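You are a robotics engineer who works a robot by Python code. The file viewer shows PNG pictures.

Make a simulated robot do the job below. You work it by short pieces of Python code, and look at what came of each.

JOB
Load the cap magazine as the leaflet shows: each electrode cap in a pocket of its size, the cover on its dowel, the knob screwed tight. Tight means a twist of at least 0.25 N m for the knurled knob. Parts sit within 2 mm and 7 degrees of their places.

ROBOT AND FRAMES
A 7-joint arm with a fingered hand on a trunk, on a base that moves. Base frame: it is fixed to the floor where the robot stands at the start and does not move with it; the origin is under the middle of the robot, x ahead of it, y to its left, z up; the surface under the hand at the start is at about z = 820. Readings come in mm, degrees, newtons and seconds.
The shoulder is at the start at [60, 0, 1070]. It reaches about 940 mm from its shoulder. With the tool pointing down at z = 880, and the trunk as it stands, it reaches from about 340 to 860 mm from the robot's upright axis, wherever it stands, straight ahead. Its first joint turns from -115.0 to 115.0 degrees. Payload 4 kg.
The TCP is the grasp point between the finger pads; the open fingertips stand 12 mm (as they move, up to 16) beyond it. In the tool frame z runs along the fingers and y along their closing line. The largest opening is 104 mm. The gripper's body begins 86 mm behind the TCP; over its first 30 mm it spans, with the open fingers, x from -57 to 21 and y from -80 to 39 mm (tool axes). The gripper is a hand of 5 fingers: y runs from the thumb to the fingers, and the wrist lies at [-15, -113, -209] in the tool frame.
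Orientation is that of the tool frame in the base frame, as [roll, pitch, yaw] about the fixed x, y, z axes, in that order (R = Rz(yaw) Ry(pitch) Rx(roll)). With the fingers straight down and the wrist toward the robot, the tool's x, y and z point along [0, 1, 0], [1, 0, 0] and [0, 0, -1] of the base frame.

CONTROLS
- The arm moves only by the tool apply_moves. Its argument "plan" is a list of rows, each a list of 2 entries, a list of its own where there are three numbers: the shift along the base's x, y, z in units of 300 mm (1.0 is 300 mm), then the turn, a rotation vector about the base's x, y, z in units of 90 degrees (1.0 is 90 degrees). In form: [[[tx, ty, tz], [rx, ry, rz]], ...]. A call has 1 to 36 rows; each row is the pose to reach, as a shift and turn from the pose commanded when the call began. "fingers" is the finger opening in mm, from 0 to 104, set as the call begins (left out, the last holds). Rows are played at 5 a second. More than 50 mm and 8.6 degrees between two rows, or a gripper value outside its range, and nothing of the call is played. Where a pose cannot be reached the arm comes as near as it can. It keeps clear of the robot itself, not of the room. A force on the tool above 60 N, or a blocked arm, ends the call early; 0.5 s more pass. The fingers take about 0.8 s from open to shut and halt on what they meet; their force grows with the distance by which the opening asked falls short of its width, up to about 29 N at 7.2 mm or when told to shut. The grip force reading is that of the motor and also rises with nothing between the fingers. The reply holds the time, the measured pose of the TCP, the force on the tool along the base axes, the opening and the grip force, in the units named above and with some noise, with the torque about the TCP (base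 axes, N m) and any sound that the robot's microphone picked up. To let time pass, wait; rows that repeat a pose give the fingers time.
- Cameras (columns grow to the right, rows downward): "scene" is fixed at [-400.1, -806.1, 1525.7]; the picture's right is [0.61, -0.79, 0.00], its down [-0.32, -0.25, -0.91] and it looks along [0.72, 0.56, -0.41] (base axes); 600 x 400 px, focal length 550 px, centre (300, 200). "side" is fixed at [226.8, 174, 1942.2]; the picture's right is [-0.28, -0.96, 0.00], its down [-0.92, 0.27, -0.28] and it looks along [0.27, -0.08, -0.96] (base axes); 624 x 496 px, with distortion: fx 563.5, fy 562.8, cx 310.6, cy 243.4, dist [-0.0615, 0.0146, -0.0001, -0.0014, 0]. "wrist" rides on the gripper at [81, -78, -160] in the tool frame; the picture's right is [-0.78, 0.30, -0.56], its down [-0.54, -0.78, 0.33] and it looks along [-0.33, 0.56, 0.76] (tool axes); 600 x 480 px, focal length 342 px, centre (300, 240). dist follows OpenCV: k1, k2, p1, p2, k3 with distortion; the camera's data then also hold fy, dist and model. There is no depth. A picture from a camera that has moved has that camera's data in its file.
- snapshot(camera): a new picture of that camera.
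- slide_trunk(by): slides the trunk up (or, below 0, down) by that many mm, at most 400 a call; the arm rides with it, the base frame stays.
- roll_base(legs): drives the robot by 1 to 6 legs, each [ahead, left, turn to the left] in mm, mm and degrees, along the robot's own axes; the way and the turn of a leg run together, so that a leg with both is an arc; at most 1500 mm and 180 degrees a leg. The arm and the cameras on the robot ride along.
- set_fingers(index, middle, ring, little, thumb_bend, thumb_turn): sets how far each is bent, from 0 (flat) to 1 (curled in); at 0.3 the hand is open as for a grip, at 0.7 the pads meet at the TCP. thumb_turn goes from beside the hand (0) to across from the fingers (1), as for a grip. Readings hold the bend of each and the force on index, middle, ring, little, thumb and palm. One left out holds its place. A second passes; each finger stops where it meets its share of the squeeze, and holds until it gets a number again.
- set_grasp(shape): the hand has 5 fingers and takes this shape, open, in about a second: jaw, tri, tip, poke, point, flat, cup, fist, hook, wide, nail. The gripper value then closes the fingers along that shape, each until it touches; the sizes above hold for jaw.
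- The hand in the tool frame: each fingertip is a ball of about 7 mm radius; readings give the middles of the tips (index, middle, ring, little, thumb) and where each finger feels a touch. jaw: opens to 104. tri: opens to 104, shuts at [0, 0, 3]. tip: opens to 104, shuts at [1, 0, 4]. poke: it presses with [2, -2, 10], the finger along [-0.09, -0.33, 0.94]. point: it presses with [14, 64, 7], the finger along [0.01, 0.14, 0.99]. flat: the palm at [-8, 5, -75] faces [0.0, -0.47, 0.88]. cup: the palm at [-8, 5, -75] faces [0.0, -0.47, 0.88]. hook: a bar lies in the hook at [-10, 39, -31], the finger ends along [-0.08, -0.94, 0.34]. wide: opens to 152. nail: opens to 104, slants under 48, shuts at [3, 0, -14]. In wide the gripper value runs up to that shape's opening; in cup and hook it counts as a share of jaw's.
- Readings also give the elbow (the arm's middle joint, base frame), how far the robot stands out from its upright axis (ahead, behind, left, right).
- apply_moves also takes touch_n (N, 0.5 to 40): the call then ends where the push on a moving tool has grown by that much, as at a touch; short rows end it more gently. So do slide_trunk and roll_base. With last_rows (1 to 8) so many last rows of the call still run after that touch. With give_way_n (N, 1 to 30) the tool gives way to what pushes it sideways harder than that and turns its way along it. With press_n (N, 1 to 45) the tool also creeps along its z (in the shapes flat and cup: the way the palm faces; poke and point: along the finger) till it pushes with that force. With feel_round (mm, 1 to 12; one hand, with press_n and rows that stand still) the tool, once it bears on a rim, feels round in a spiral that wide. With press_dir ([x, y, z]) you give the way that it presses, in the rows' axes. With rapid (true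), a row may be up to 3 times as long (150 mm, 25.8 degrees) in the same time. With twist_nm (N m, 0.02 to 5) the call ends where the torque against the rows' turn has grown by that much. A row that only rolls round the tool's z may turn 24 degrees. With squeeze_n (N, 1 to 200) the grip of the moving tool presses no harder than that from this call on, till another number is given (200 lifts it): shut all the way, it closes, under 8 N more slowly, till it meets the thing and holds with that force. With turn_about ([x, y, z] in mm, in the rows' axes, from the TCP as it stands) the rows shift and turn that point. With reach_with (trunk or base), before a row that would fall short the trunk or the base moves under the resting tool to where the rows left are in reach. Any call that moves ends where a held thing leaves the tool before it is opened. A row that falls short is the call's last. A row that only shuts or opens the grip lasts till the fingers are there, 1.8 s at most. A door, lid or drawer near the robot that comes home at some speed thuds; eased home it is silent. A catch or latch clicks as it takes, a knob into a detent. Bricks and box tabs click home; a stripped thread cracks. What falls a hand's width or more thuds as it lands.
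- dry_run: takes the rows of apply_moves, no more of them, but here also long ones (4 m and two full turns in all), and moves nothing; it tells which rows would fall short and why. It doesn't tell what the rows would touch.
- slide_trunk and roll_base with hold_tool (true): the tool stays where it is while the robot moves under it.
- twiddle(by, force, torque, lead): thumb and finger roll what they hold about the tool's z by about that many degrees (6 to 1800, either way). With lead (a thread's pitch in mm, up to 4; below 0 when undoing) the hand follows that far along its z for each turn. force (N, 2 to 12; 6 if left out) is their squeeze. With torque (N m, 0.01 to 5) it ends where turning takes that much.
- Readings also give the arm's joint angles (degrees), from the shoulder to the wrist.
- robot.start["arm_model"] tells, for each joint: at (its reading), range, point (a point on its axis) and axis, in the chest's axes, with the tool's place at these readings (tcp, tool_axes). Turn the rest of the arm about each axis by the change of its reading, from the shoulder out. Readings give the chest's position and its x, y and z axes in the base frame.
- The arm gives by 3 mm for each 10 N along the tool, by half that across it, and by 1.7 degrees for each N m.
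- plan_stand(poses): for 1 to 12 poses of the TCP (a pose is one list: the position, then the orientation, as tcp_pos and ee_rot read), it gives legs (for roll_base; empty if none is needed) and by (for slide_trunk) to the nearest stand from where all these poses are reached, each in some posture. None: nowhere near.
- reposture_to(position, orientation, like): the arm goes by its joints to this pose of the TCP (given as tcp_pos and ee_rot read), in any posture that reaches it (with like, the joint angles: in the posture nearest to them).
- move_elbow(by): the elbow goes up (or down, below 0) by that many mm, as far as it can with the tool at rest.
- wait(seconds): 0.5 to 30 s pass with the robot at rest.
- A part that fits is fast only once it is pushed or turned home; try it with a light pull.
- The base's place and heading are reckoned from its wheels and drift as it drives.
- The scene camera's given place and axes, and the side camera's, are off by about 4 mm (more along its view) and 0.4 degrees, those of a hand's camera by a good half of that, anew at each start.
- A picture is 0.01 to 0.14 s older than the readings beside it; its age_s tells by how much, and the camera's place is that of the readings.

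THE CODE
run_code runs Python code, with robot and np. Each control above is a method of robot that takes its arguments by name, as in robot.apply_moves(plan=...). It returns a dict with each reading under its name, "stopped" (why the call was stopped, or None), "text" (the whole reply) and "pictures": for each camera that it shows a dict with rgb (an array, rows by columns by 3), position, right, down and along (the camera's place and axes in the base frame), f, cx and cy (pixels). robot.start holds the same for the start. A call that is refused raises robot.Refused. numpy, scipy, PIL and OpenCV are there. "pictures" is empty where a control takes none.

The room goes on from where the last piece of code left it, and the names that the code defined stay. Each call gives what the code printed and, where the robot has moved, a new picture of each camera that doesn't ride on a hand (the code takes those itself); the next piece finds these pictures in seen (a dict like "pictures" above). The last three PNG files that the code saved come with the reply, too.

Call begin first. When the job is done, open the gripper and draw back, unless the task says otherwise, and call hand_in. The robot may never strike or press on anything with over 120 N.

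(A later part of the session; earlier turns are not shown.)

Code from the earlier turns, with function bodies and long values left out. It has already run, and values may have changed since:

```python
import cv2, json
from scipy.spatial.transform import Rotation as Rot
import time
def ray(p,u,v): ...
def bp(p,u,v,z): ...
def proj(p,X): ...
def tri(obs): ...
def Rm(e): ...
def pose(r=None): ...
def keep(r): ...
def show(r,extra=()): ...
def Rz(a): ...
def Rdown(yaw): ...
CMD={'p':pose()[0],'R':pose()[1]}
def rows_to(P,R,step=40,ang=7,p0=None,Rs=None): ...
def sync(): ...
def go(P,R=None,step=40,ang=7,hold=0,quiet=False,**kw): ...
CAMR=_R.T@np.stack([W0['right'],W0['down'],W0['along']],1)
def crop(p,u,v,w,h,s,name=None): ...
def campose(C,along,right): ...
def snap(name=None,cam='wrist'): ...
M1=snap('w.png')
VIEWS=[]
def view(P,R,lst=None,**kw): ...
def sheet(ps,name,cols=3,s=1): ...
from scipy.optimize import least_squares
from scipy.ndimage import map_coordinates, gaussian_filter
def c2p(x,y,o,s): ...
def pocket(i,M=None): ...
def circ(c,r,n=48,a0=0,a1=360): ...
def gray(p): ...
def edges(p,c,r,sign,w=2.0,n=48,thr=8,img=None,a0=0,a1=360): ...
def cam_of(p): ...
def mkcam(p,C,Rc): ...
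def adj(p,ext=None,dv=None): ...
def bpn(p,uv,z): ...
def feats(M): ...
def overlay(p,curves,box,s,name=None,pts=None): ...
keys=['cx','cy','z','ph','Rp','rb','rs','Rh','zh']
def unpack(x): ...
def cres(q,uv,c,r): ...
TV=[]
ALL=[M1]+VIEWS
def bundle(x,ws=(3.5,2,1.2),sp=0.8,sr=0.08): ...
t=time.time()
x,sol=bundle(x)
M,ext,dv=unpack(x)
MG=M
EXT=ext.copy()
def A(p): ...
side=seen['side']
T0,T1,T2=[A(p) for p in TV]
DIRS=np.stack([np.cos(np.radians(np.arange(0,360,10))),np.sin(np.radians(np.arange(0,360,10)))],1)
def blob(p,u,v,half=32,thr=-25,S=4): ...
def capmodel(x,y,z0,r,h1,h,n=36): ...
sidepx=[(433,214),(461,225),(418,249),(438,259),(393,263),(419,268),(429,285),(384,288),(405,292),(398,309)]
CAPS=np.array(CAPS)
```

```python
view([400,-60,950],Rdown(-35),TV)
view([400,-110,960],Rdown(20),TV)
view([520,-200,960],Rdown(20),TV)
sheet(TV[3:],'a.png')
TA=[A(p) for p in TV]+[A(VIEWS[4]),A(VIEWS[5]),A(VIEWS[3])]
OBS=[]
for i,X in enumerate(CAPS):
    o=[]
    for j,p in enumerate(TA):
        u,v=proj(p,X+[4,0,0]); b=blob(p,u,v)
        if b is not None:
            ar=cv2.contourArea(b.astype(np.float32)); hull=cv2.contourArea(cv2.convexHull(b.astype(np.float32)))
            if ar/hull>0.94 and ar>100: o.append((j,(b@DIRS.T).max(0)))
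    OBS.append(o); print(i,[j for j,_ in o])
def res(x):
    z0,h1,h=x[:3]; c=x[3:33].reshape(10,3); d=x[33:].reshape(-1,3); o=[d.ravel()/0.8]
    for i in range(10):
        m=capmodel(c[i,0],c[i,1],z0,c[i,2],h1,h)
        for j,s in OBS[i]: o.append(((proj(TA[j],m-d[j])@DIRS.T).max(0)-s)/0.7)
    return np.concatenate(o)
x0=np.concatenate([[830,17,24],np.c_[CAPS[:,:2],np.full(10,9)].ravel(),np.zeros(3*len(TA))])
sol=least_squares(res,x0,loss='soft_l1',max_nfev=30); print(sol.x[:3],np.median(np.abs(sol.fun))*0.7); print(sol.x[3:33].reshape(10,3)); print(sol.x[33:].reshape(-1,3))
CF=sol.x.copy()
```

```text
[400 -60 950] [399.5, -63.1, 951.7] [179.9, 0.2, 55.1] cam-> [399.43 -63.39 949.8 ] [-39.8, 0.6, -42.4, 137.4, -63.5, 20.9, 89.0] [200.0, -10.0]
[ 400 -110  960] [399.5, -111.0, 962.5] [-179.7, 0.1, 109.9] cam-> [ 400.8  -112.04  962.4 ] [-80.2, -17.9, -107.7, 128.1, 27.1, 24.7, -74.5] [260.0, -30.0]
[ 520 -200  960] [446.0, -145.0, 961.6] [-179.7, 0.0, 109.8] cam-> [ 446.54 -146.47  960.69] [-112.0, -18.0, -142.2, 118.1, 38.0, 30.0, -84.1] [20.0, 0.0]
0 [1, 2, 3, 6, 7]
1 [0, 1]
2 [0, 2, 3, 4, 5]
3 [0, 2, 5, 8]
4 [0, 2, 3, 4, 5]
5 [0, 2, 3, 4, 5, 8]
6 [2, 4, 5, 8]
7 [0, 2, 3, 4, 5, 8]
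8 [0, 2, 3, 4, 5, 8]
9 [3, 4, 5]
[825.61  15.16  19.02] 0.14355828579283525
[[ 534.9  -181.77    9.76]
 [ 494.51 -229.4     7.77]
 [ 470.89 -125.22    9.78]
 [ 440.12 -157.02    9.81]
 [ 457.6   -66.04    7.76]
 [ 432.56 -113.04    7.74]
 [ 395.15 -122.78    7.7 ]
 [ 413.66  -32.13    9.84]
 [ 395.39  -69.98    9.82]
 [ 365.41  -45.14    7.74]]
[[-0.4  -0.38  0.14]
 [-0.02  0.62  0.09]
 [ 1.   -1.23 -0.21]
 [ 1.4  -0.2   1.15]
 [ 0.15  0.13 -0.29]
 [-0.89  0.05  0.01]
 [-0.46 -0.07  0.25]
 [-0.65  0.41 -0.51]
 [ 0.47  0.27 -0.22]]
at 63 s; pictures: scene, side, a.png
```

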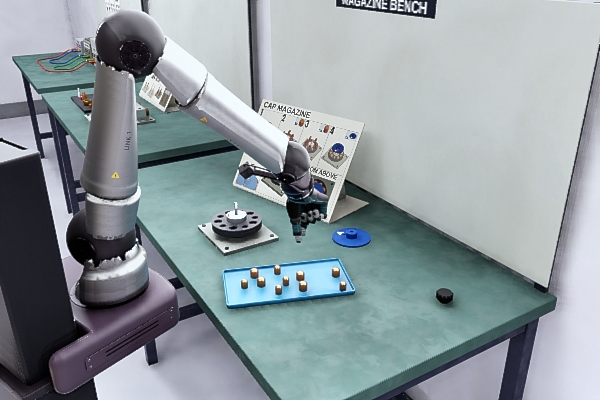

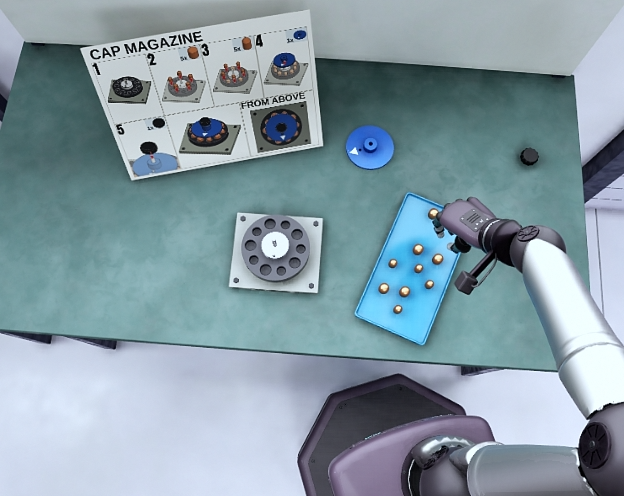

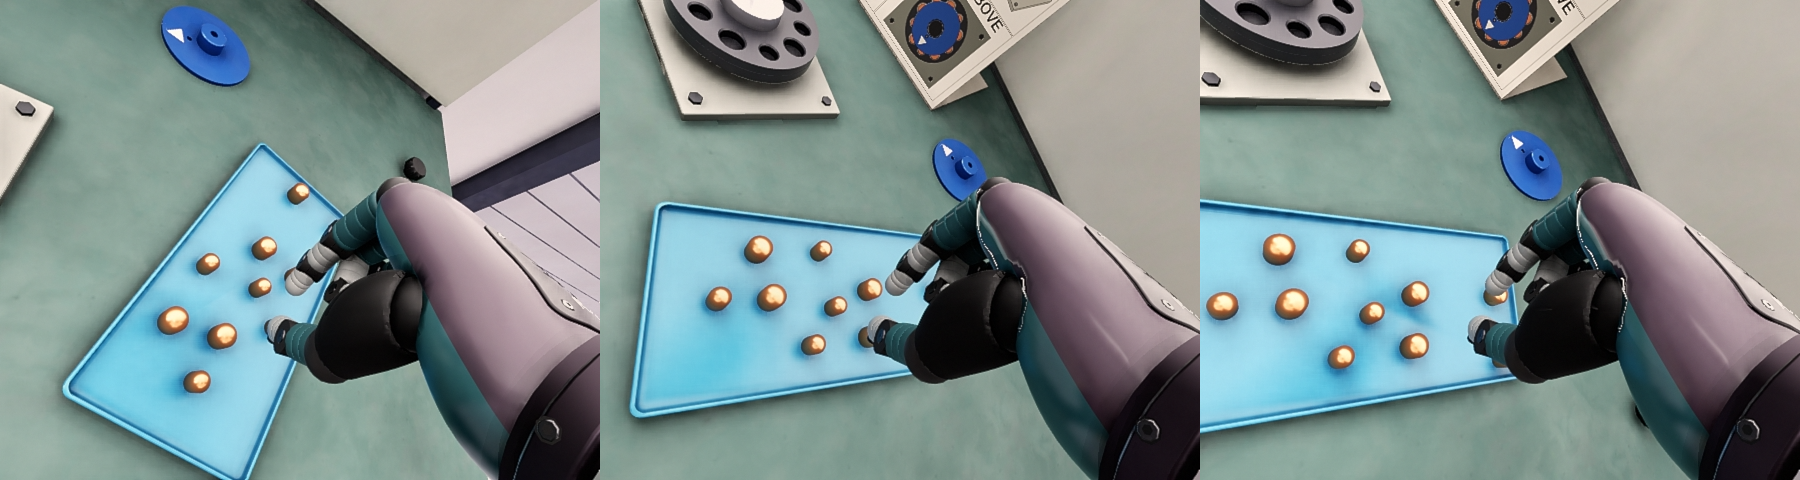

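```python
r=keep(robot.slide_trunk(by=220)); show(r,['joint angles','elbow'])
try:
    r=keep(robot.reposture_to(position=[500,-80,1050],orientation=[180,0,90],like=[10,45,0,105,0,-20,0])); show(r,['joint angles','elbow','chest position'])
except robot.Refused as e: print('refused',e)
sync()
```

```text
time_s:66.5 | stopped:None | tcp_pos:[446.0, -146.5, 1181.0] | ee_rot:[-179.7, 0.1, 109.8] | contact_force:[-0.2, 0.1, 0.8] | torque:[-0.01, -0.01, 0.0] | grip_width:11.6 | gripper_force:0.2 | finger forces:[0.0, 0.0, 0.0, 0.0, 0.1, 0.1] | joint angles:[-112.3, -17.6, -142.7, 118.0, 38.2, 30.3, -84.1] | elbow:[100.4, -94.6, 1622.8]
time_s:71.9 | stopped:None | tcp_pos:[500.0, -79.6, 1049.3] | ee_rot:[-179.7, 0.1, 90.1] | contact_force:[-1.1, -0.3, 0.1] | torque:[0.0, 0.02, 0.01] | grip_width:11.6 | gripper_force:0.0 | finger forces:[0.1, 0.0, 0.0, 0.0, 0.0, 0.0] | joint angles:[28.1, 34.9, 13.5, 121.8, -19.3, -11.7, 0.6] | elbow:[236.9, -94.0, 1577.1] | chest position:[1.1, -0.3, 1289.5]
at 72 s; pictures: scene, side
```

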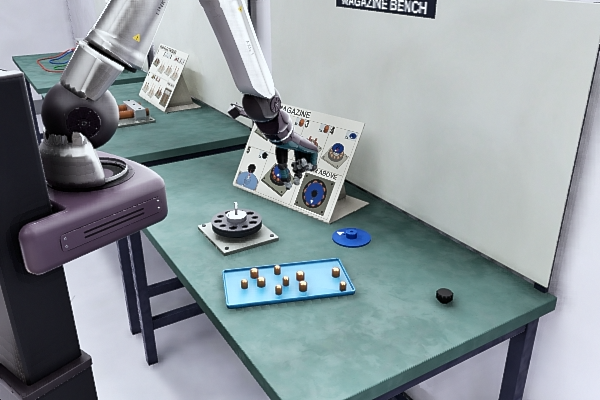

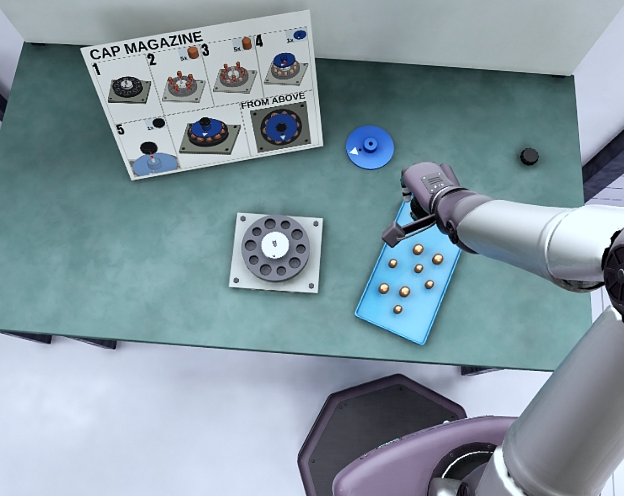

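```python
TRAY=np.array([bp(A(TV[3]),u,v,832) for u,v in [(64,388),(262,144)]]); print(TRAY, bp(A(TV[4]),33,414,832), bp(A(TV[1]),191,447,832))
CP=CF[3:33].reshape(10,3).copy()
r=go([505,-150,900],Rdown(45),fingers=8); print(r['joint angles'])
r=go([505,-150,850],hold=2); 
q=snap('w.png')
r=go([505,-150,828],step=1.5,touch_n=2); print(r['text'])
r=keep(robot.wait(seconds=0.5)); show(r,['fingertips'])
q2=snap('a.png'); print(q2['position']-CMD['R']@np.array([81,-78,-160.]))
r=go([505,-150,870],step=10)
```

```text
[[ 379.52   38.26  832.  ]
 [ 589.9  -145.49  832.  ]] [285.12 -70.86 832.  ] [ 501.12 -255.84  832.  ]
time_s:73.9 | stopped:None | tcp_pos:[503.9, -152.8, 902.0] | ee_rot:[179.6, -0.1, 134.8] | contact_force:[0.1, -0.3, -0.6] | torque:[0.0, 0.01, 0.01] | grip_width:6.5 | gripper_force:0.0 | finger forces:[0.0, 0.0, 0.1, 0.0, 0.0, 0.0]
[76.4, 90.8, 60.8, 93.8, -60.6, 30.7, -50.1]
time_s:75.8 | stopped:None | tcp_pos:[504.9, -149.7, 850.9] | ee_rot:[179.7, -0.2, 134.9] | contact_force:[-0.2, 0.2, 0.7] | torque:[-0.02, -0.02, 0.02] | grip_width:6.5 | gripper_force:0.1 | finger forces:[0.0, 0.1, 0.0, 0.0, 0.1, 0.0]
time_s:78.8 | stopped:stopped in row 13: the force on the tool changed by as much as was asked; the commanded pose now lies on the row's line, as far along as the tool got | tcp_pos:[506.0, -150.2, 836.5] | ee_rot:[179.7, -0.2, 134.9] | contact_force:[-0.5, 0.5, 0.8] | torque:[0.01, 0.0, -0.04] | grip_width:6.5 | gripper_force:0.1 | finger forces:[0.2, 0.0, 0.0, 0.0, 0.1, 0.0]
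time_s: 78.8
tcp_pos: [506.0, -150.2, 836.5]
ee_rot: [179.7, -0.2, 134.9]
contact_force: [-0.5, 0.5, 0.8]
torque: [0.01, 0.0, -0.04]
grip_width: 6.5
gripper_force: 0.1
shape: tip
bend: [0.66, 0.93, 0.95, 0.96, 0.67, 1.0]
finger forces: [0.2, 0.0, 0.0, 0.0, 0.1, 0.0]
fingertips: [[1.6, 11.1, 3.7], [-7.7, -4.4, -46.2], [-24.6, -6.9, -55.2], [-35.0, -8.2, -61.2], [0.1, -12.1, 3.6]]
joint angles: [74.0, 98.0, 57.1, 87.4, -61.4, 27.6, -55.0]
elbow: [157.3, -336.0, 1237.5]
joints allow a turn about the tool's z of: [360.0, -140.0]
trunk travel left (down, up): [-865.0, 125.0]
robot x, y, heading: [-0.1, 0.5, -0.1]
stands out: [566.0, 276.0, 276.0, 397.0]
chest position: [2.0, -1.0, 1284.8]
chest axes: [[1.0, 0.0, -0.0011], [0.0, 1.0, 0.0008], [0.0011, -0.0008, 1.0]]
stopped in row 13: the force on the tool changed by as much as was asked; the commanded pose now lies on the row's line, as far along as the tool got
time_s:79.3 | stopped:None | tcp_pos:[504.9, -151.0, 836.7] | ee_rot:[179.7, -0.2, 134.9] | contact_force:[-0.3, -0.2, 0.0] | torque:[0.02, 0.01, 0.02] | grip_width:6.5 | gripper_force:0.0 | finger forces:[0.0, 0.0, 0.0, 0.0, 0.0, 0.0] | fingertips:[[1.6, 11.1, 3.7], [-7.7, -4.4, -46.2], [-24.6, -6.9, -55.2], [-35.0, -8.2, -61.2], [0.1, -12.1, 3.6]]
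[ 505.03 -151.83  838.13]
time_s:80.5 | stopped:None | tcp_pos:[504.2, -151.0, 867.0] | ee_rot:[179.7, -0.1, 134.9] | contact_force:[0.0, 0.2, -0.9] | torque:[-0.01, 0.03, -0.02] | grip_width:6.5 | gripper_force:0.1 | finger forces:[0.1, 0.0, 0.0, 0.0, 0.1, 0.0]
at 80 s; pictures: scene, side, w.png, a.png
```

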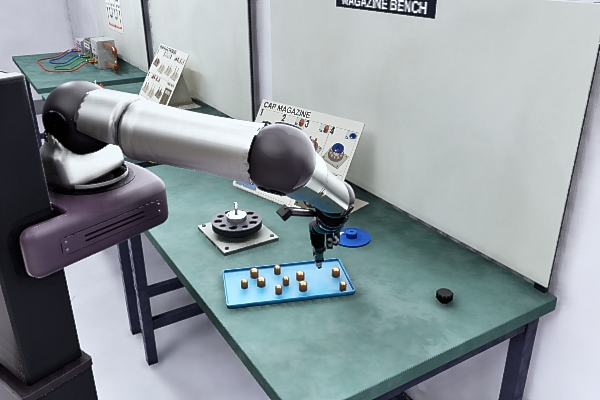

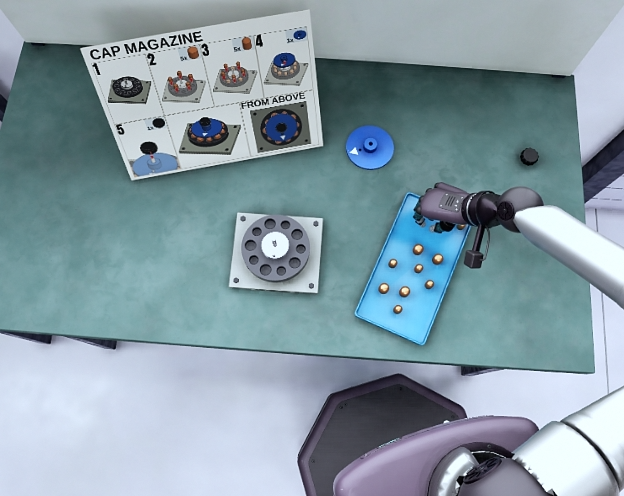

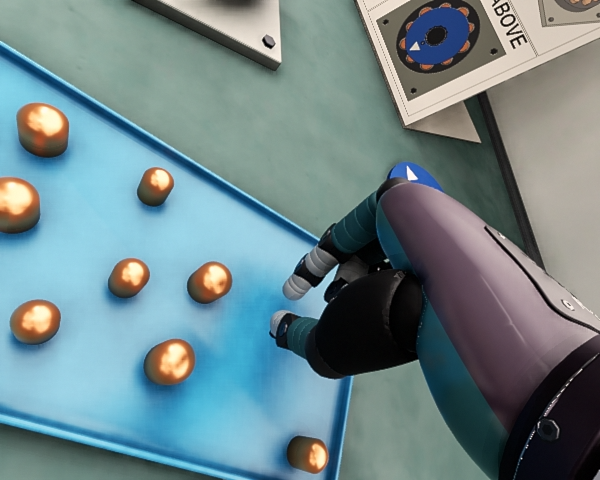

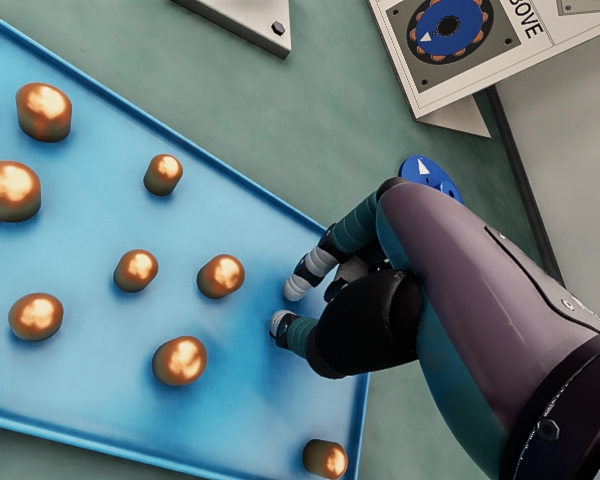

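```python
CAMP=np.array([81,-78,-160.])
print(CAMR)
Rs=[Rot.from_matrix(p['Rt'].T@cam_of(p)[1]) for p in VIEWS+TV]
CAMR=Rot.concatenate(Rs).mean().as_matrix(); print(CAMR*100)
# calibrated camera in tool frame
CC=CAMP+CAMR@EXT[:3]; CR=CAMR@Rot.from_rotvec(EXT[3:],degrees=True).as_matrix()
TOOLCAM=dict(position=CC,right=CR[:,0],down=CR[:,1],along=CR[:,2],f=342.,cx=300.,cy=240.)
def tool_of(q):
    C,Rc=cam_of(q); Rt=Rc@CR.T; return C-Rt@CC,Rt
def toolview(p):
    t=dict(TOOLCAM); t['rgb']=p['rgb']; return t
def ball(c,r,cam,n=40):
    d=np.array(c)-cam['position']; d/=np.linalg.norm(d); a=np.cross(d,[0,0,1.]);a/=np.linalg.norm(a);b=np.cross(d,a)
    t=np.linspace(0,2*np.pi,n,endpoint=False); return np.array(c)+r*(np.outer(np.cos(t),a)+np.outer(np.sin(t),b))
ft=np.array(r['fingertips'])
overlay(toolview(q2),[ball(ft[0],7,TOOLCAM),ball(ft[4],7,TOOLCAM),np.array([[0,0,4.]])],(250,230,120,130),8,'b.png')
TA=[A(p) for p in TV]+[A(q),A(q2)]
OBS=[]
for i,X in enumerate(CP):
    o=[]
    for j,p in enumerate(TA):
        u,v=proj(p,[X[0],X[1],836]); b=blob(p,u,v,half=45,thr=-40)
        if b is not None:
            ar=cv2.contourArea(b.astype(np.float32)); hull=cv2.contourArea(cv2.convexHull(b.astype(np.float32)))
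            mm=cv2.contourArea(cv2.convexHull(proj(p,capmodel(X[0],X[1],825.5,X[2],15,19.5)).astype(np.float32)))
            if ar/hull>0.94 and 0.9<ar/mm<1.15: o.append((j,(b@DIRS.T).max(0)))
    OBS.append(o); print(i,[j for j,_ in o])
BIG=CP[:,2]>9
def capmodel(x,y,z0,r,h1,h,rt=None,n=36):
    rt=r*0.3 if rt is None else rt
    L=[circ([x,y,z0],r,n)]
    for a in np.radians([0,22,45,67,90]):
        L.append(circ([x,y,z0+h1+(h-h1)*np.sin(a)],rt+(r-rt)*np.cos(a),n))
    return np.vstack(L)
def res(x):
    z0=x[0]; sh=x[1:9].reshape(2,4); c=x[9:29].reshape(10,2); d=x[29:].reshape(-1,3); o=[d.ravel()/0.8]
    for i in range(10):
        m=capmodel(c[i,0],c[i,1],z0,*sh[0 if BIG[i] else 1])
        for j,s in OBS[i]: o.append(((proj(TA[j],m-d[j])@DIRS.T).max(0)-s)/0.5)
    return np.concatenate(o)
x0=np.concatenate([[825.5,10,15,20,3,8,15,20,3],CP[:,:2].ravel(),np.zeros(3*len(TA))])
sol=least_squares(res,x0,loss='soft_l1',max_nfev=20); print(sol.x[:9],np.median(np.abs(sol.fun))*0.5); print(sol.x[9:29].reshape(10,2)); print(sol.x[29:].reshape(-1,3))
CF=sol.x.copy()
crop(q2,120,190,240,240,5,'a.png');
```

```text
[[-0.78 -0.54 -0.34]
 [ 0.3  -0.78  0.56]
 [-0.56  0.33  0.76]]
[[-77.61 -53.47 -33.42]
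 [ 29.61 -77.7   55.56]
 [-55.68  33.22  76.13]]
0 [1, 2, 3]
1 [0, 1, 6]
2 [0, 2, 3, 4, 5, 6, 7]
3 [0, 2, 5, 6, 7]
4 [0, 2, 3, 4, 5, 6, 7]
5 [0, 2, 3, 4, 5, 6, 7]
6 [2, 4, 5, 6, 7]
7 [0, 2, 3, 4, 5, 6, 7]
8 [0, 2, 3, 4, 5]
9 [3, 4, 5]
[824.87  10.01  15.62  18.29   4.87   7.94  16.25  21.38  -4.87] 0.16700258013470304
[[ 534.82 -181.74]
 [ 494.38 -229.45]
 [ 470.8  -125.06]
 [ 440.   -156.94]
 [ 457.38  -65.85]
 [ 432.42 -112.81]
 [ 394.98 -122.5 ]
 [ 413.52  -31.99]
 [ 395.27  -69.82]
 [ 365.24  -44.97]]
[[-0.53 -0.2   0.12]
 [-0.17  0.76  0.62]
 [ 0.86 -1.04 -0.33]
 [ 1.26 -0.01  0.95]
 [ 0.09  0.33 -0.69]
 [-1.04  0.25 -0.15]
 [-0.58 -0.72  0.44]
 [ 0.42  0.3  -1.04]]
crop origin 0 70 scale 5
at 80 s; pictures: b.png, a.png
```

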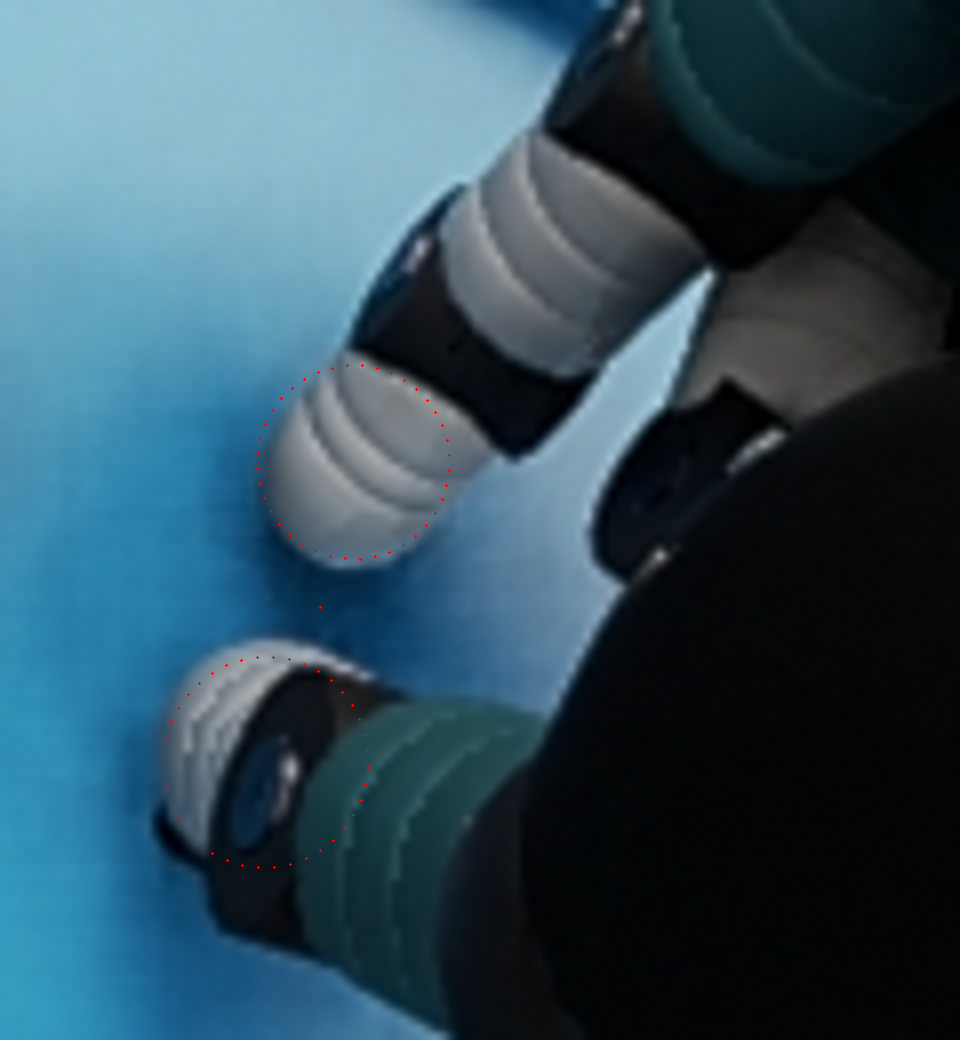

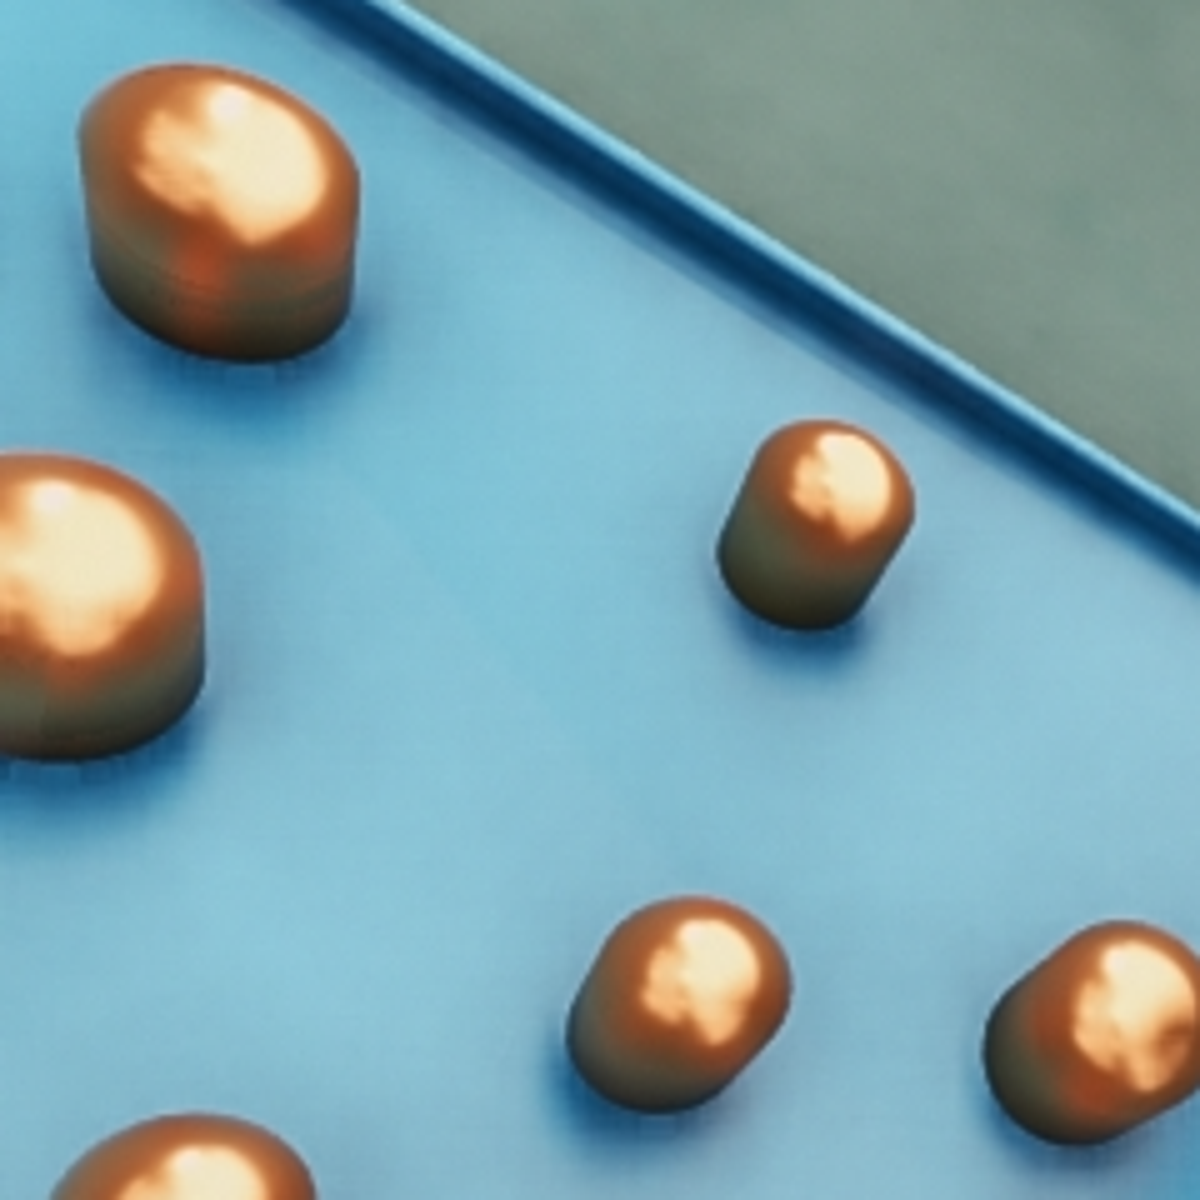

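```python
CP[:,:2]=CF[9:29].reshape(10,2); CP[:,2]=np.where(BIG,10,8); ZT=825.1
r=go([520,0,960],Rdown(0)); print(r['joint angles'],r['elbow'])
def path_rows(wps,step=40,ang=7):
    rows=[];p0,Rs=CMD['p'],CMD['R']
    for P,R in wps:
        d=np.array(P,float)-p0; rv=Rot.from_matrix(R@Rs.T).as_rotvec(degrees=True)
        n=int(max(1,np.ceil(np.linalg.norm(d)/step),np.ceil(np.linalg.norm(rv)/ang)))
        for i in range(1,n+1):
            Ri=Rot.from_rotvec(rv*i/n,degrees=True).as_matrix()@Rs
            rows.append([((p0+d*i/n-CMD['p'])/300).tolist(),(Rot.from_matrix(Ri@CMD['R'].T).as_rotvec(degrees=True)/90).tolist()])
        p0,Rs=np.array(P,float),R
    return rows
for i,yaw in [(0,-80),(2,-20),(4,0),(6,40),(8,106),(1,-38),(3,34),(5,-4),(7,68),(9,-110),(9,140)]:
    P=pocket(i)
    d=robot.dry_run(plan=path_rows([(P+[0,0,93],Rdown(yaw)),(P+[0,0,11],Rdown(yaw))],step=48,ang=8.4))
    print(i,yaw,d['text'].split('fingertips')[0][:300])
print(d.keys())
```

```text
time_s:82.4 | stopped:None | tcp_pos:[519.6, 2.2, 958.8] | ee_rot:[179.9, 0.0, 89.8] | contact_force:[0.1, 0.4, -0.3] | torque:[0.0, 0.01, 0.0] | grip_width:6.5 | gripper_force:0.1 | finger forces:[0.0, 0.1, 0.0, 0.0, 0.0, 0.0]
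[7.0, 50.0, 5.1, 117.4, 2.1, -24.4, -7.1] [329.0, -32.3, 1509.4]
0 -80 every row is in reach

2 -20 every row is in reach

4 0 every row is in reach

6 40 every row is in reach

8 106 every row is in reach

1 -38 every row is in reach

3 34 every row is in reach

5 -4 every row is in reach

7 68 every row is in reach

9 -110 every row is in reach

9 140 every row is in reach

dict_keys(['stopped', 'text', 'every row is in reach', 'fingertips at the last pose, as now bent (base frame)', 'pictures'])
at 82 s; pictures: scene, side
```

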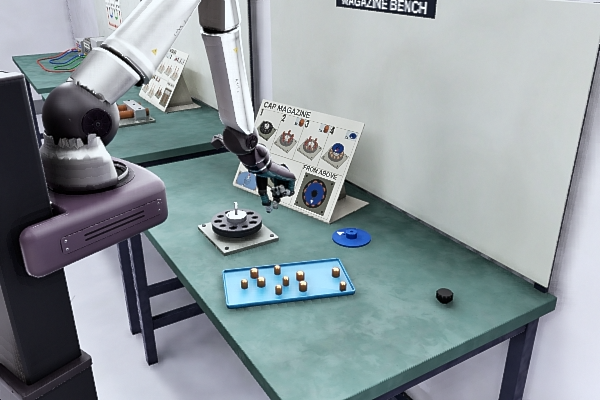

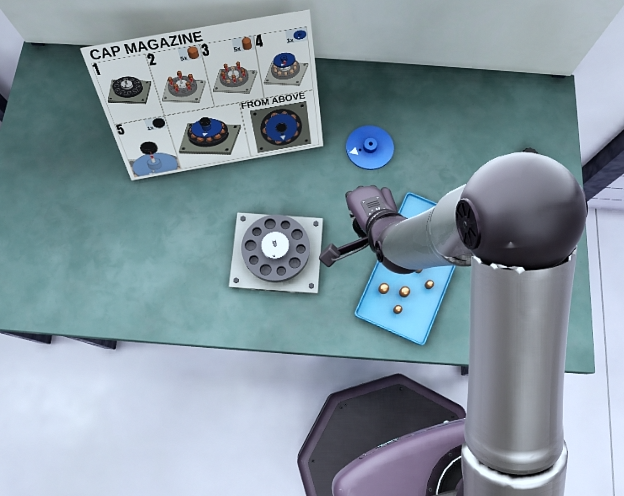

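```python
def cappts(r,n=48):
    return capmodel(0,0,0,r,16.0,19.6,r*0.25,n)
def sil(cam,pts,n=60):
    uv=proj(cam,pts); h=cv2.convexHull(uv.astype(np.float32),returnPoints=False)[:,0]; H=uv[h]
    seg=np.roll(H,-1,0)-H; L=np.linalg.norm(seg,axis=1); cum=np.r_[0,np.cumsum(L)]
    s=np.linspace(0,cum[-1],n,endpoint=False); k=np.searchsorted(cum,s,side='right')-1
    P=H[k]+seg[k]*((s-cum[k])/L[k])[:,None]; N=np.stack([seg[k,1],-seg[k,0]],1)/L[k][:,None]
    N*=np.sign(((P-uv.mean(0))*N).sum(1))[:,None]
    return P,N
def samp(im,uv):
    return np.stack([map_coordinates(im[...,c].astype(float),[uv[...,1].ravel(),uv[...,0].ravel()],order=1,mode='nearest').reshape(uv.shape[:-1]) for c in range(3)],-1)
def capedges(im,P,N,w):
    ts=np.arange(-w-2.5,w+2.51,0.25); V=samp(im,P[:,None]+N[:,None]*ts[None,:,None])
    f=V[...,2]-V[...,0]; g=V.mean(-1); E=[];NN=[]
    for i in range(len(P)):
        best=None
        for k in range(10,len(ts)-10):
            fi,fo=f[i,k-9],f[i,k+9]
            if fi<-6 and fo>35 and V[i,k+9,2]>90:
                d=f[i,k+2]-f[i,k-2]
                if best is None or d>best[0]: best=(d,k)
        if best:
            k=best[1]; gi,go_=V[i,k-9,2],V[i,k+9,2]; mid=(gi+go_)/2; b=V[i,:,2]
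            for kk in range(k-8,k+9):
                if b[kk]<=mid<b[kk+1]:
                    E.append(P[i]+N[i]*(ts[kk]+0.25*(mid-b[kk])/(b[kk+1]-b[kk]))); NN.append(N[i]); break
    return np.array(E).reshape(-1,2),np.array(NN).reshape(-1,2)
def sdist(cam,pts,E):
    H=cv2.convexHull(proj(cam,pts).astype(np.float32),returnPoints=False)[:,0]; H=proj(cam,pts[H])
    seg=np.roll(H,-1,0)-H; N=np.stack([seg[:,1],-seg[:,0]],1); N/=np.linalg.norm(N,axis=1)[:,None]+1e-12
    N*=np.sign(((H-H.mean(0))*N).sum(1))[:,None]
    return (E@N.T-(H*N).sum(1)).max(1)
def fitshape(cam,im,fn,x0,sig,ws=(6,3,1.5),edgefn=None):
    x=np.array(x0,float); x0=x.copy(); edgefn=edgefn or capedges
    for w in ws:
        P,N=sil(cam,fn(x),70); E,_=edgefn(im,P,N,w)
        if len(E)<8: return x,E,9
        def res(x):
            t=sdist(cam,fn(x),E)/0.35
            return np.r_[np.sign(t)*np.sqrt(2*(np.sqrt(1+t*t)-1)),(x-x0)/sig]
        x=least_squares(res,x,diff_step=None,x_scale=1.0,max_nfev=25).x
    return x,E,np.median(np.abs(sdist(cam,fn(x),E)))
def fitcap(q,xy,r,z0=None):
    m=cappts(r); z0=ZT if z0 is None else z0
    return fitshape(q,q['rgb'],lambda x:m+[x[0],x[1],z0],xy,np.array([5,5.]))
LEFT=set(range(10))
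TE=[(np.array([379.5,38.3]),np.array([589.9,-145.5])),(np.array([589.9,-145.5]),np.array([497,-255.])),(np.array([497,-255.]),np.array([285,-71.])),(np.array([285,-71.]),np.array([379.5,38.3]))]
def clear(i,yaw):
    c=CP[i,:2];r=CP[i,2]; d=np.array([np.cos(np.radians(yaw)),np.sin(np.radians(yaw))]); m=99
    for s,rad,low in [(r+12,8,1),(r+17,9,0),(-(r+12),9,1),(-(r+18),10,0)]:
        f=c+d*s
        for j in LEFT:
            if j!=i: m=min(m,np.linalg.norm(f-CP[j,:2])-CP[j,2]-rad)
        if low:
            for a,b in TE:
                t=(b-a)/np.linalg.norm(b-a); m=min(m,abs(t[0]*(f-a)[1]-t[1]*(f-a)[0])-rad-2)
    return m
for i in range(10): print(i,CP[i],[int(clear(i,y)) for y in range(-90,91,15)])
r=go([CP[0,0],CP[0,1],900],Rdown(35),fingers=31)
r=go([CP[0,0],CP[0,1],862],hold=3); print(r['fingertips'],r['joint angles'])
q=A(snap()); x,E,e=fitcap(q,CP[0,:2],10); T,Rt=tool_of(q); print(x,len(E),e,'tool',T,'cap in tool',Rt.T@(np.r_[x,ZT]-T))
overlay(q,[cappts(10)[::2]+[*x,ZT]],(200,230,150,140),7,'a.png',E);
```

```text
0 [ 534.82 -181.74   10.  ] [-5, -9, -7, -6, -6, -8, -8, -3, 1, 6, 3, -1, -6]
1 [ 494.38 -229.45    8.  ] [-7, -7, -9, -8, -8, -9, -6, -9, -9, -8, -8, -10, -8]
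2 [ 470.8  -125.06   10.  ] [12, 14, 9, 2, -3, -5, -1, 4, 0, -3, -1, 4, 11]
3 [ 440.   -156.94   10.  ] [0, 0, 2, 9, 11, 14, 11, 6, 0, -1, 0, 5, 1]
4 [457.38 -65.85   8.  ] [1, 5, 9, 9, 9, 8, 4, 0, -1, -2, -2, 0, 2]
5 [ 432.42 -112.81    8.  ] [1, 1, 4, 2, -2, -3, -3, -5, -2, 2, 9, 3, 0]
6 [ 394.98 -122.5     8.  ] [6, 8, 12, 13, 10, 3, -1, -3, 0, 2, 2, 4, 7]
7 [413.52 -31.99  10.  ] [2, 7, 12, 11, 11, 10, 6, 2, 0, -1, -5, -4, 0]
8 [395.27 -69.82  10.  ] [0, 4, -1, -6, -5, 0, 6, 12, 5, 0, -3, -2, 2]
9 [365.24 -44.97   8.  ] [11, 4, -1, -4, -4, 0, 6, 5, 7, 11, 17, 16, 10]
time_s:84.0 | stopped:None | tcp_pos:[531.3, -181.2, 900.7] | ee_rot:[180.0, 0.0, 125.0] | contact_force:[0.0, -0.7, 0.5] | torque:[0.0, 0.0, 0.03] | grip_width:27.6 | gripper_force:0.1 | finger forces:[0.0, 0.0, 0.0, 0.0, 0.0, 0.1]
time_s:84.9 | stopped:None | tcp_pos:[532.6, -179.8, 863.8] | ee_rot:[179.9, -0.1, 124.8] | contact_force:[-0.3, 0.2, 0.2] | torque:[0.02, -0.02, 0.0] | grip_width:27.6 | gripper_force:0.1 | finger forces:[0.0, 0.0, 0.1, 0.1, 0.0, 0.0]
[[-0.3, 22.8, 3.8], [-7.7, -4.4, -46.2], [-24.6, -6.9, -55.2], [-35.0, -8.2, -61.2], [-0.4, -22.7, 2.9]] [71.6, 92.4, 55.1, 86.0, -58.4, 22.6, -45.6]
[ 533.7  -181.09] 61 0.3689474865863076 tool [ 532.94 -179.64  864.66] cap in tool [-1.77 -0.28 39.55]
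at 85 s; pictures: scene, side, a.png
```

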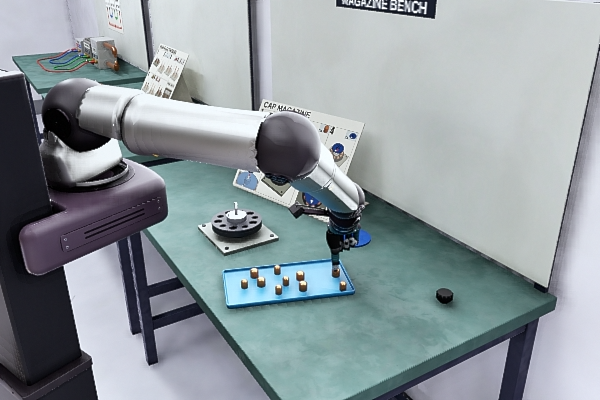

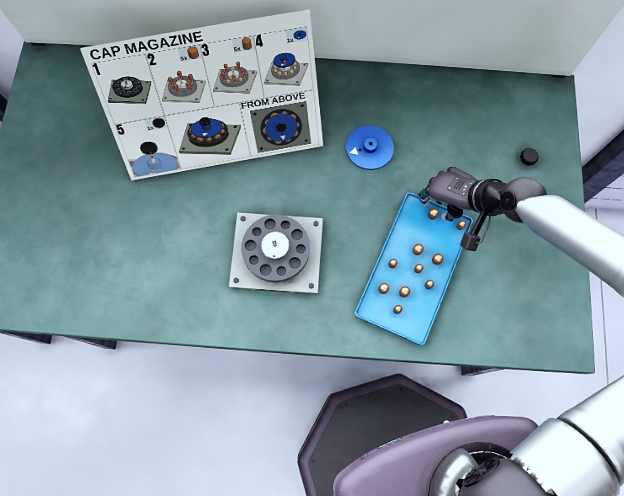

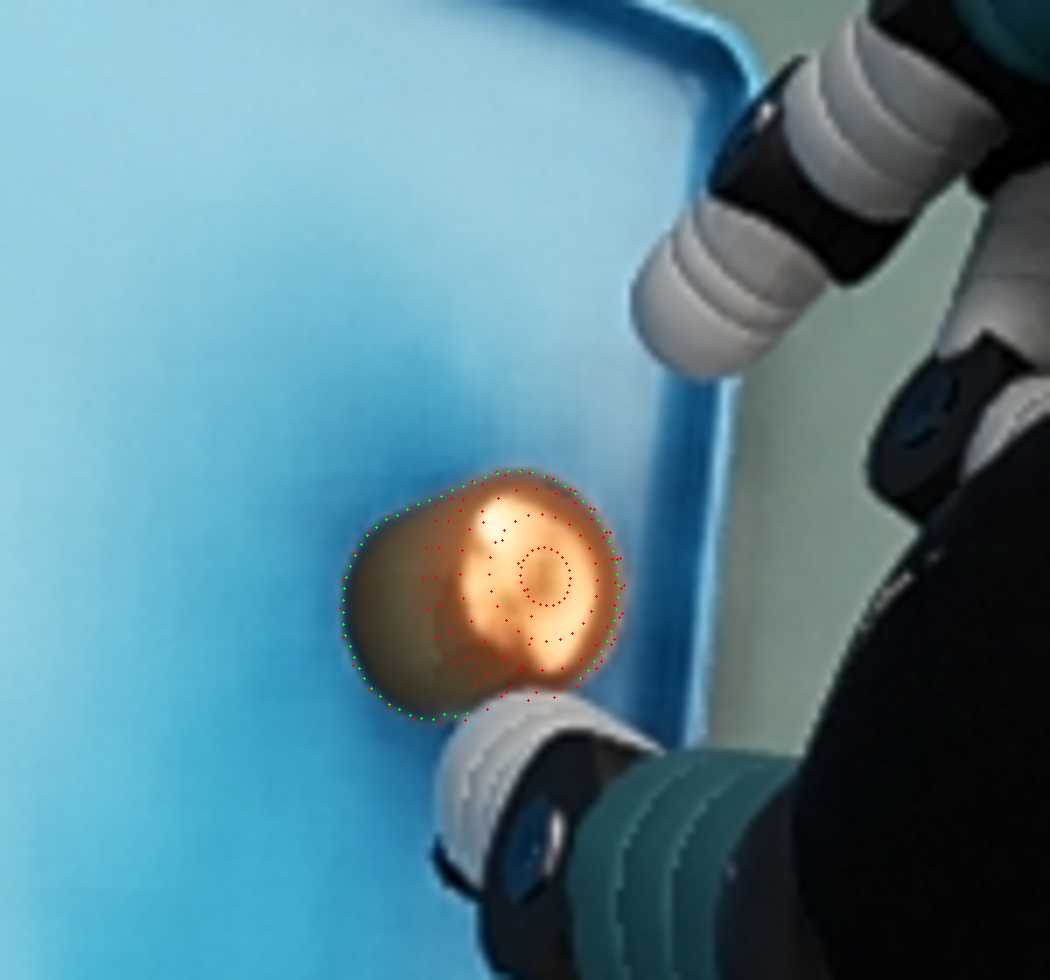

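```python
def capprof(r,h1,hd,pw,n=48):
    L=[circ([0,0,0],r,n)]
    for t in [1,0.85,0.65,0.4,0.1]:
        L.append(circ([0,0,h1+hd*(1-t**pw)],r*t,n))
    return np.vstack(L)
data=[]
for cam in [A(q2),TA[6],q,TA[2],TA[3]]:
    for i in range(10):
        u,v=proj(cam,[*CP[i,:2],835])
        if 20<u<580 and 20<v<460:
            x,E,e=fitcap(cam,CP[i,:2],CP[i,2])
            if len(E)>58: data.append((cam,CP[i,2],x,E))
print(len(data))
def res(x):
    o=[]
    for k,(cam,r_,_,E) in enumerate(data):
        s=x[:4] if r_==10 else x[4:8]
        o.append(sdist(cam,capprof(*s,n=36)+[x[8+2*k],x[9+2*k],ZT],E)/0.3)
    return np.concatenate(o)
sol=least_squares(res,np.r_[10,16,4,2,8,16,4,2,np.concatenate([d[2] for d in data])],loss='soft_l1',max_nfev=10); print(sol.x[:8],np.median(np.abs(sol.fun))*0.3)
SH={10:sol.x[:4].copy(),8:sol.x[4:8].copy()}
def cappts(r,n=48): return capprof(*SH[int(r)],n=n)
for k in range(3):
    r=keep(robot.wait(seconds=0.7)); qq=A(snap()); x,E,e=fitcap(qq,CP[0,:2],10); T,Rt=tool_of(qq); print(r['tcp_pos'],'tool',T,'cap in tool',Rt.T@(np.r_[x,ZT]-T),e)
```

```text
32
code24:5: RuntimeWarning: overflow encountered in scalar power
  L.append(circ([0,0,h1+hd*(1-t**pw)],r*t,n))
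code2:18: RuntimeWarning: invalid value encountered in divide
  x=X@p['right']/(X@p['along']); y=X@p['down']/(X@p['along'])
[ 9.82 16.21  6.84  2.4   7.81 16.59  4.64  1.56] 0.09334071387610265
[532.8, -179.7, 863.8] tool [ 533.13 -179.59  864.68] cap in tool [-1.64 -0.35 39.57] 0.15442153306082673
[532.7, -179.8, 863.8] tool [ 533.13 -179.71  864.66] cap in tool [-1.59 -0.32 39.56] 0.15343698949436657
[532.8, -179.8, 863.8] tool [ 533.13 -179.69  864.68] cap in tool [-1.6  -0.34 39.57] 0.1673101712418088
at 87 s; pictures: scene, side
```

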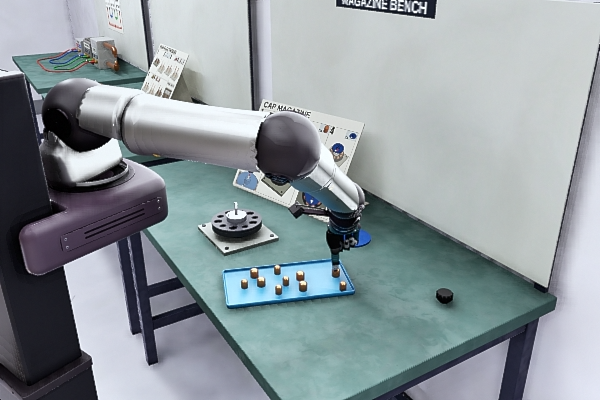

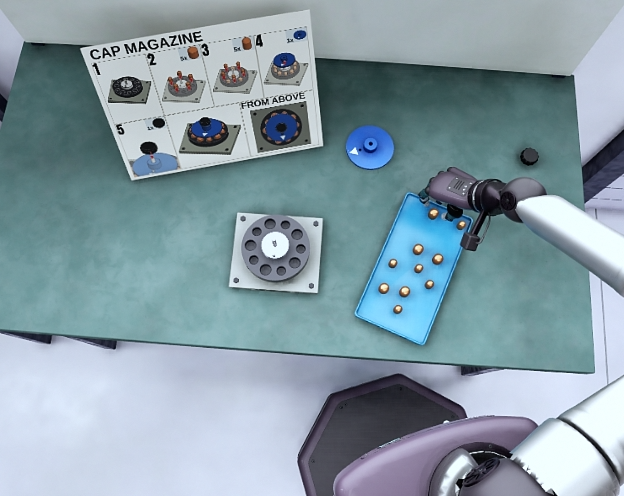

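```python
def rob(t): return np.sign(t)*np.sqrt(2*(np.sqrt(1+t*t)-1))
def loc_tray(p,verbose=False,skip=()):
    q0=A(p); obs=[]
    for i in LEFT:
        if i in skip: continue
        X=np.array([*CP[i,:2],835]); u,v=proj(q0,X)
        if (X-q0['position'])@q0['along']>50 and 0<u<600 and 0<v<480:
            x,E,e=fitcap(q0,CP[i,:2],CP[i,2])
            if len(E)>28 and e<0.4 and np.linalg.norm(x-CP[i,:2])<4: obs.append((i,E,cappts(CP[i,2],36)+[*CP[i,:2],ZT]))
    def res(d):
        q=adj(q0,None,d)
        return np.concatenate([rob(sdist(q,m,E)/0.6) for i,E,m in obs]+[d[:3]/1.2,d[3:]/0.08])
    s=least_squares(res,np.zeros(6),max_nfev=20)
    if verbose: print('loc',[o[0] for o in obs],s.x,np.median(np.abs(s.fun))*0.6)
    return adj(q0,None,s.x)
def nudge(d,step=8,hold=3,**kw): return go(CMD['p']+np.array(d,float),step=step,hold=hold,quiet=True,**kw)
def aim_cap(i,zt,verbose=True):
    p=snap(); q=loc_tray(p,verbose); x,E,e=fitcap(q,CP[i,:2],CP[i,2]); T,Rt=tool_of(q)
    d=np.array([x[0],x[1],zt])-T
    if verbose: print('cap',x,len(E),round(e,2),'tool',T,'d',d)
    return d,q,x,E
r=go(CMD['p'],Rdown(45),hold=3,quiet=True)
d,q,x,E=aim_cap(0,852); r=nudge(d)
d,q,x,E=aim_cap(0,841.1); r=nudge(d,step=4,touch_n=3); show(r)
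d,q,x,E=aim_cap(0,841.1)
overlay(q,[cappts(10)[::2]+[*x,ZT]],(220,230,150,140),7,'a.png',E);
```

```text
loc [0, 1, 2, 3, 4, 5] [-0.65  0.03  1.61 -0.    0.01  0.  ] 0.13840152836244163
cap [ 534.86 -181.72] 63 0.11 tool [ 533.87 -181.72  864.95] d [  0.99  -0.   -12.95]
loc [0, 1, 2, 3, 4, 5] [-0.82 -1.75  1.92  0.03  0.03 -0.05] 0.1507339585789302
cap [ 534.88 -181.71] 58 0.1 tool [ 534.61 -183.71  850.49] d [ 0.27  2.   -9.39]
time_s:90.6 | stopped:None | tcp_pos:[535.2, -181.0, 839.2] | ee_rot:[180.0, -0.1, 134.8] | contact_force:[0.2, 0.8, 0.5] | torque:[0.01, -0.01, 0.02] | grip_width:27.6 | gripper_force:0.0 | finger forces:[0.1, 0.0, 0.1, 0.0, 0.0, 0.0]
loc [0, 1, 2, 3, 4, 5] [-0.19 -0.22  0.16 -0.04  0.06  0.03] 0.1730854031966149
cap [ 534.9  -181.79] 41 0.11 tool [ 535.64 -181.75  841.09] d [-0.74 -0.03  0.01]
at 91 s; pictures: scene, side, a.png
```

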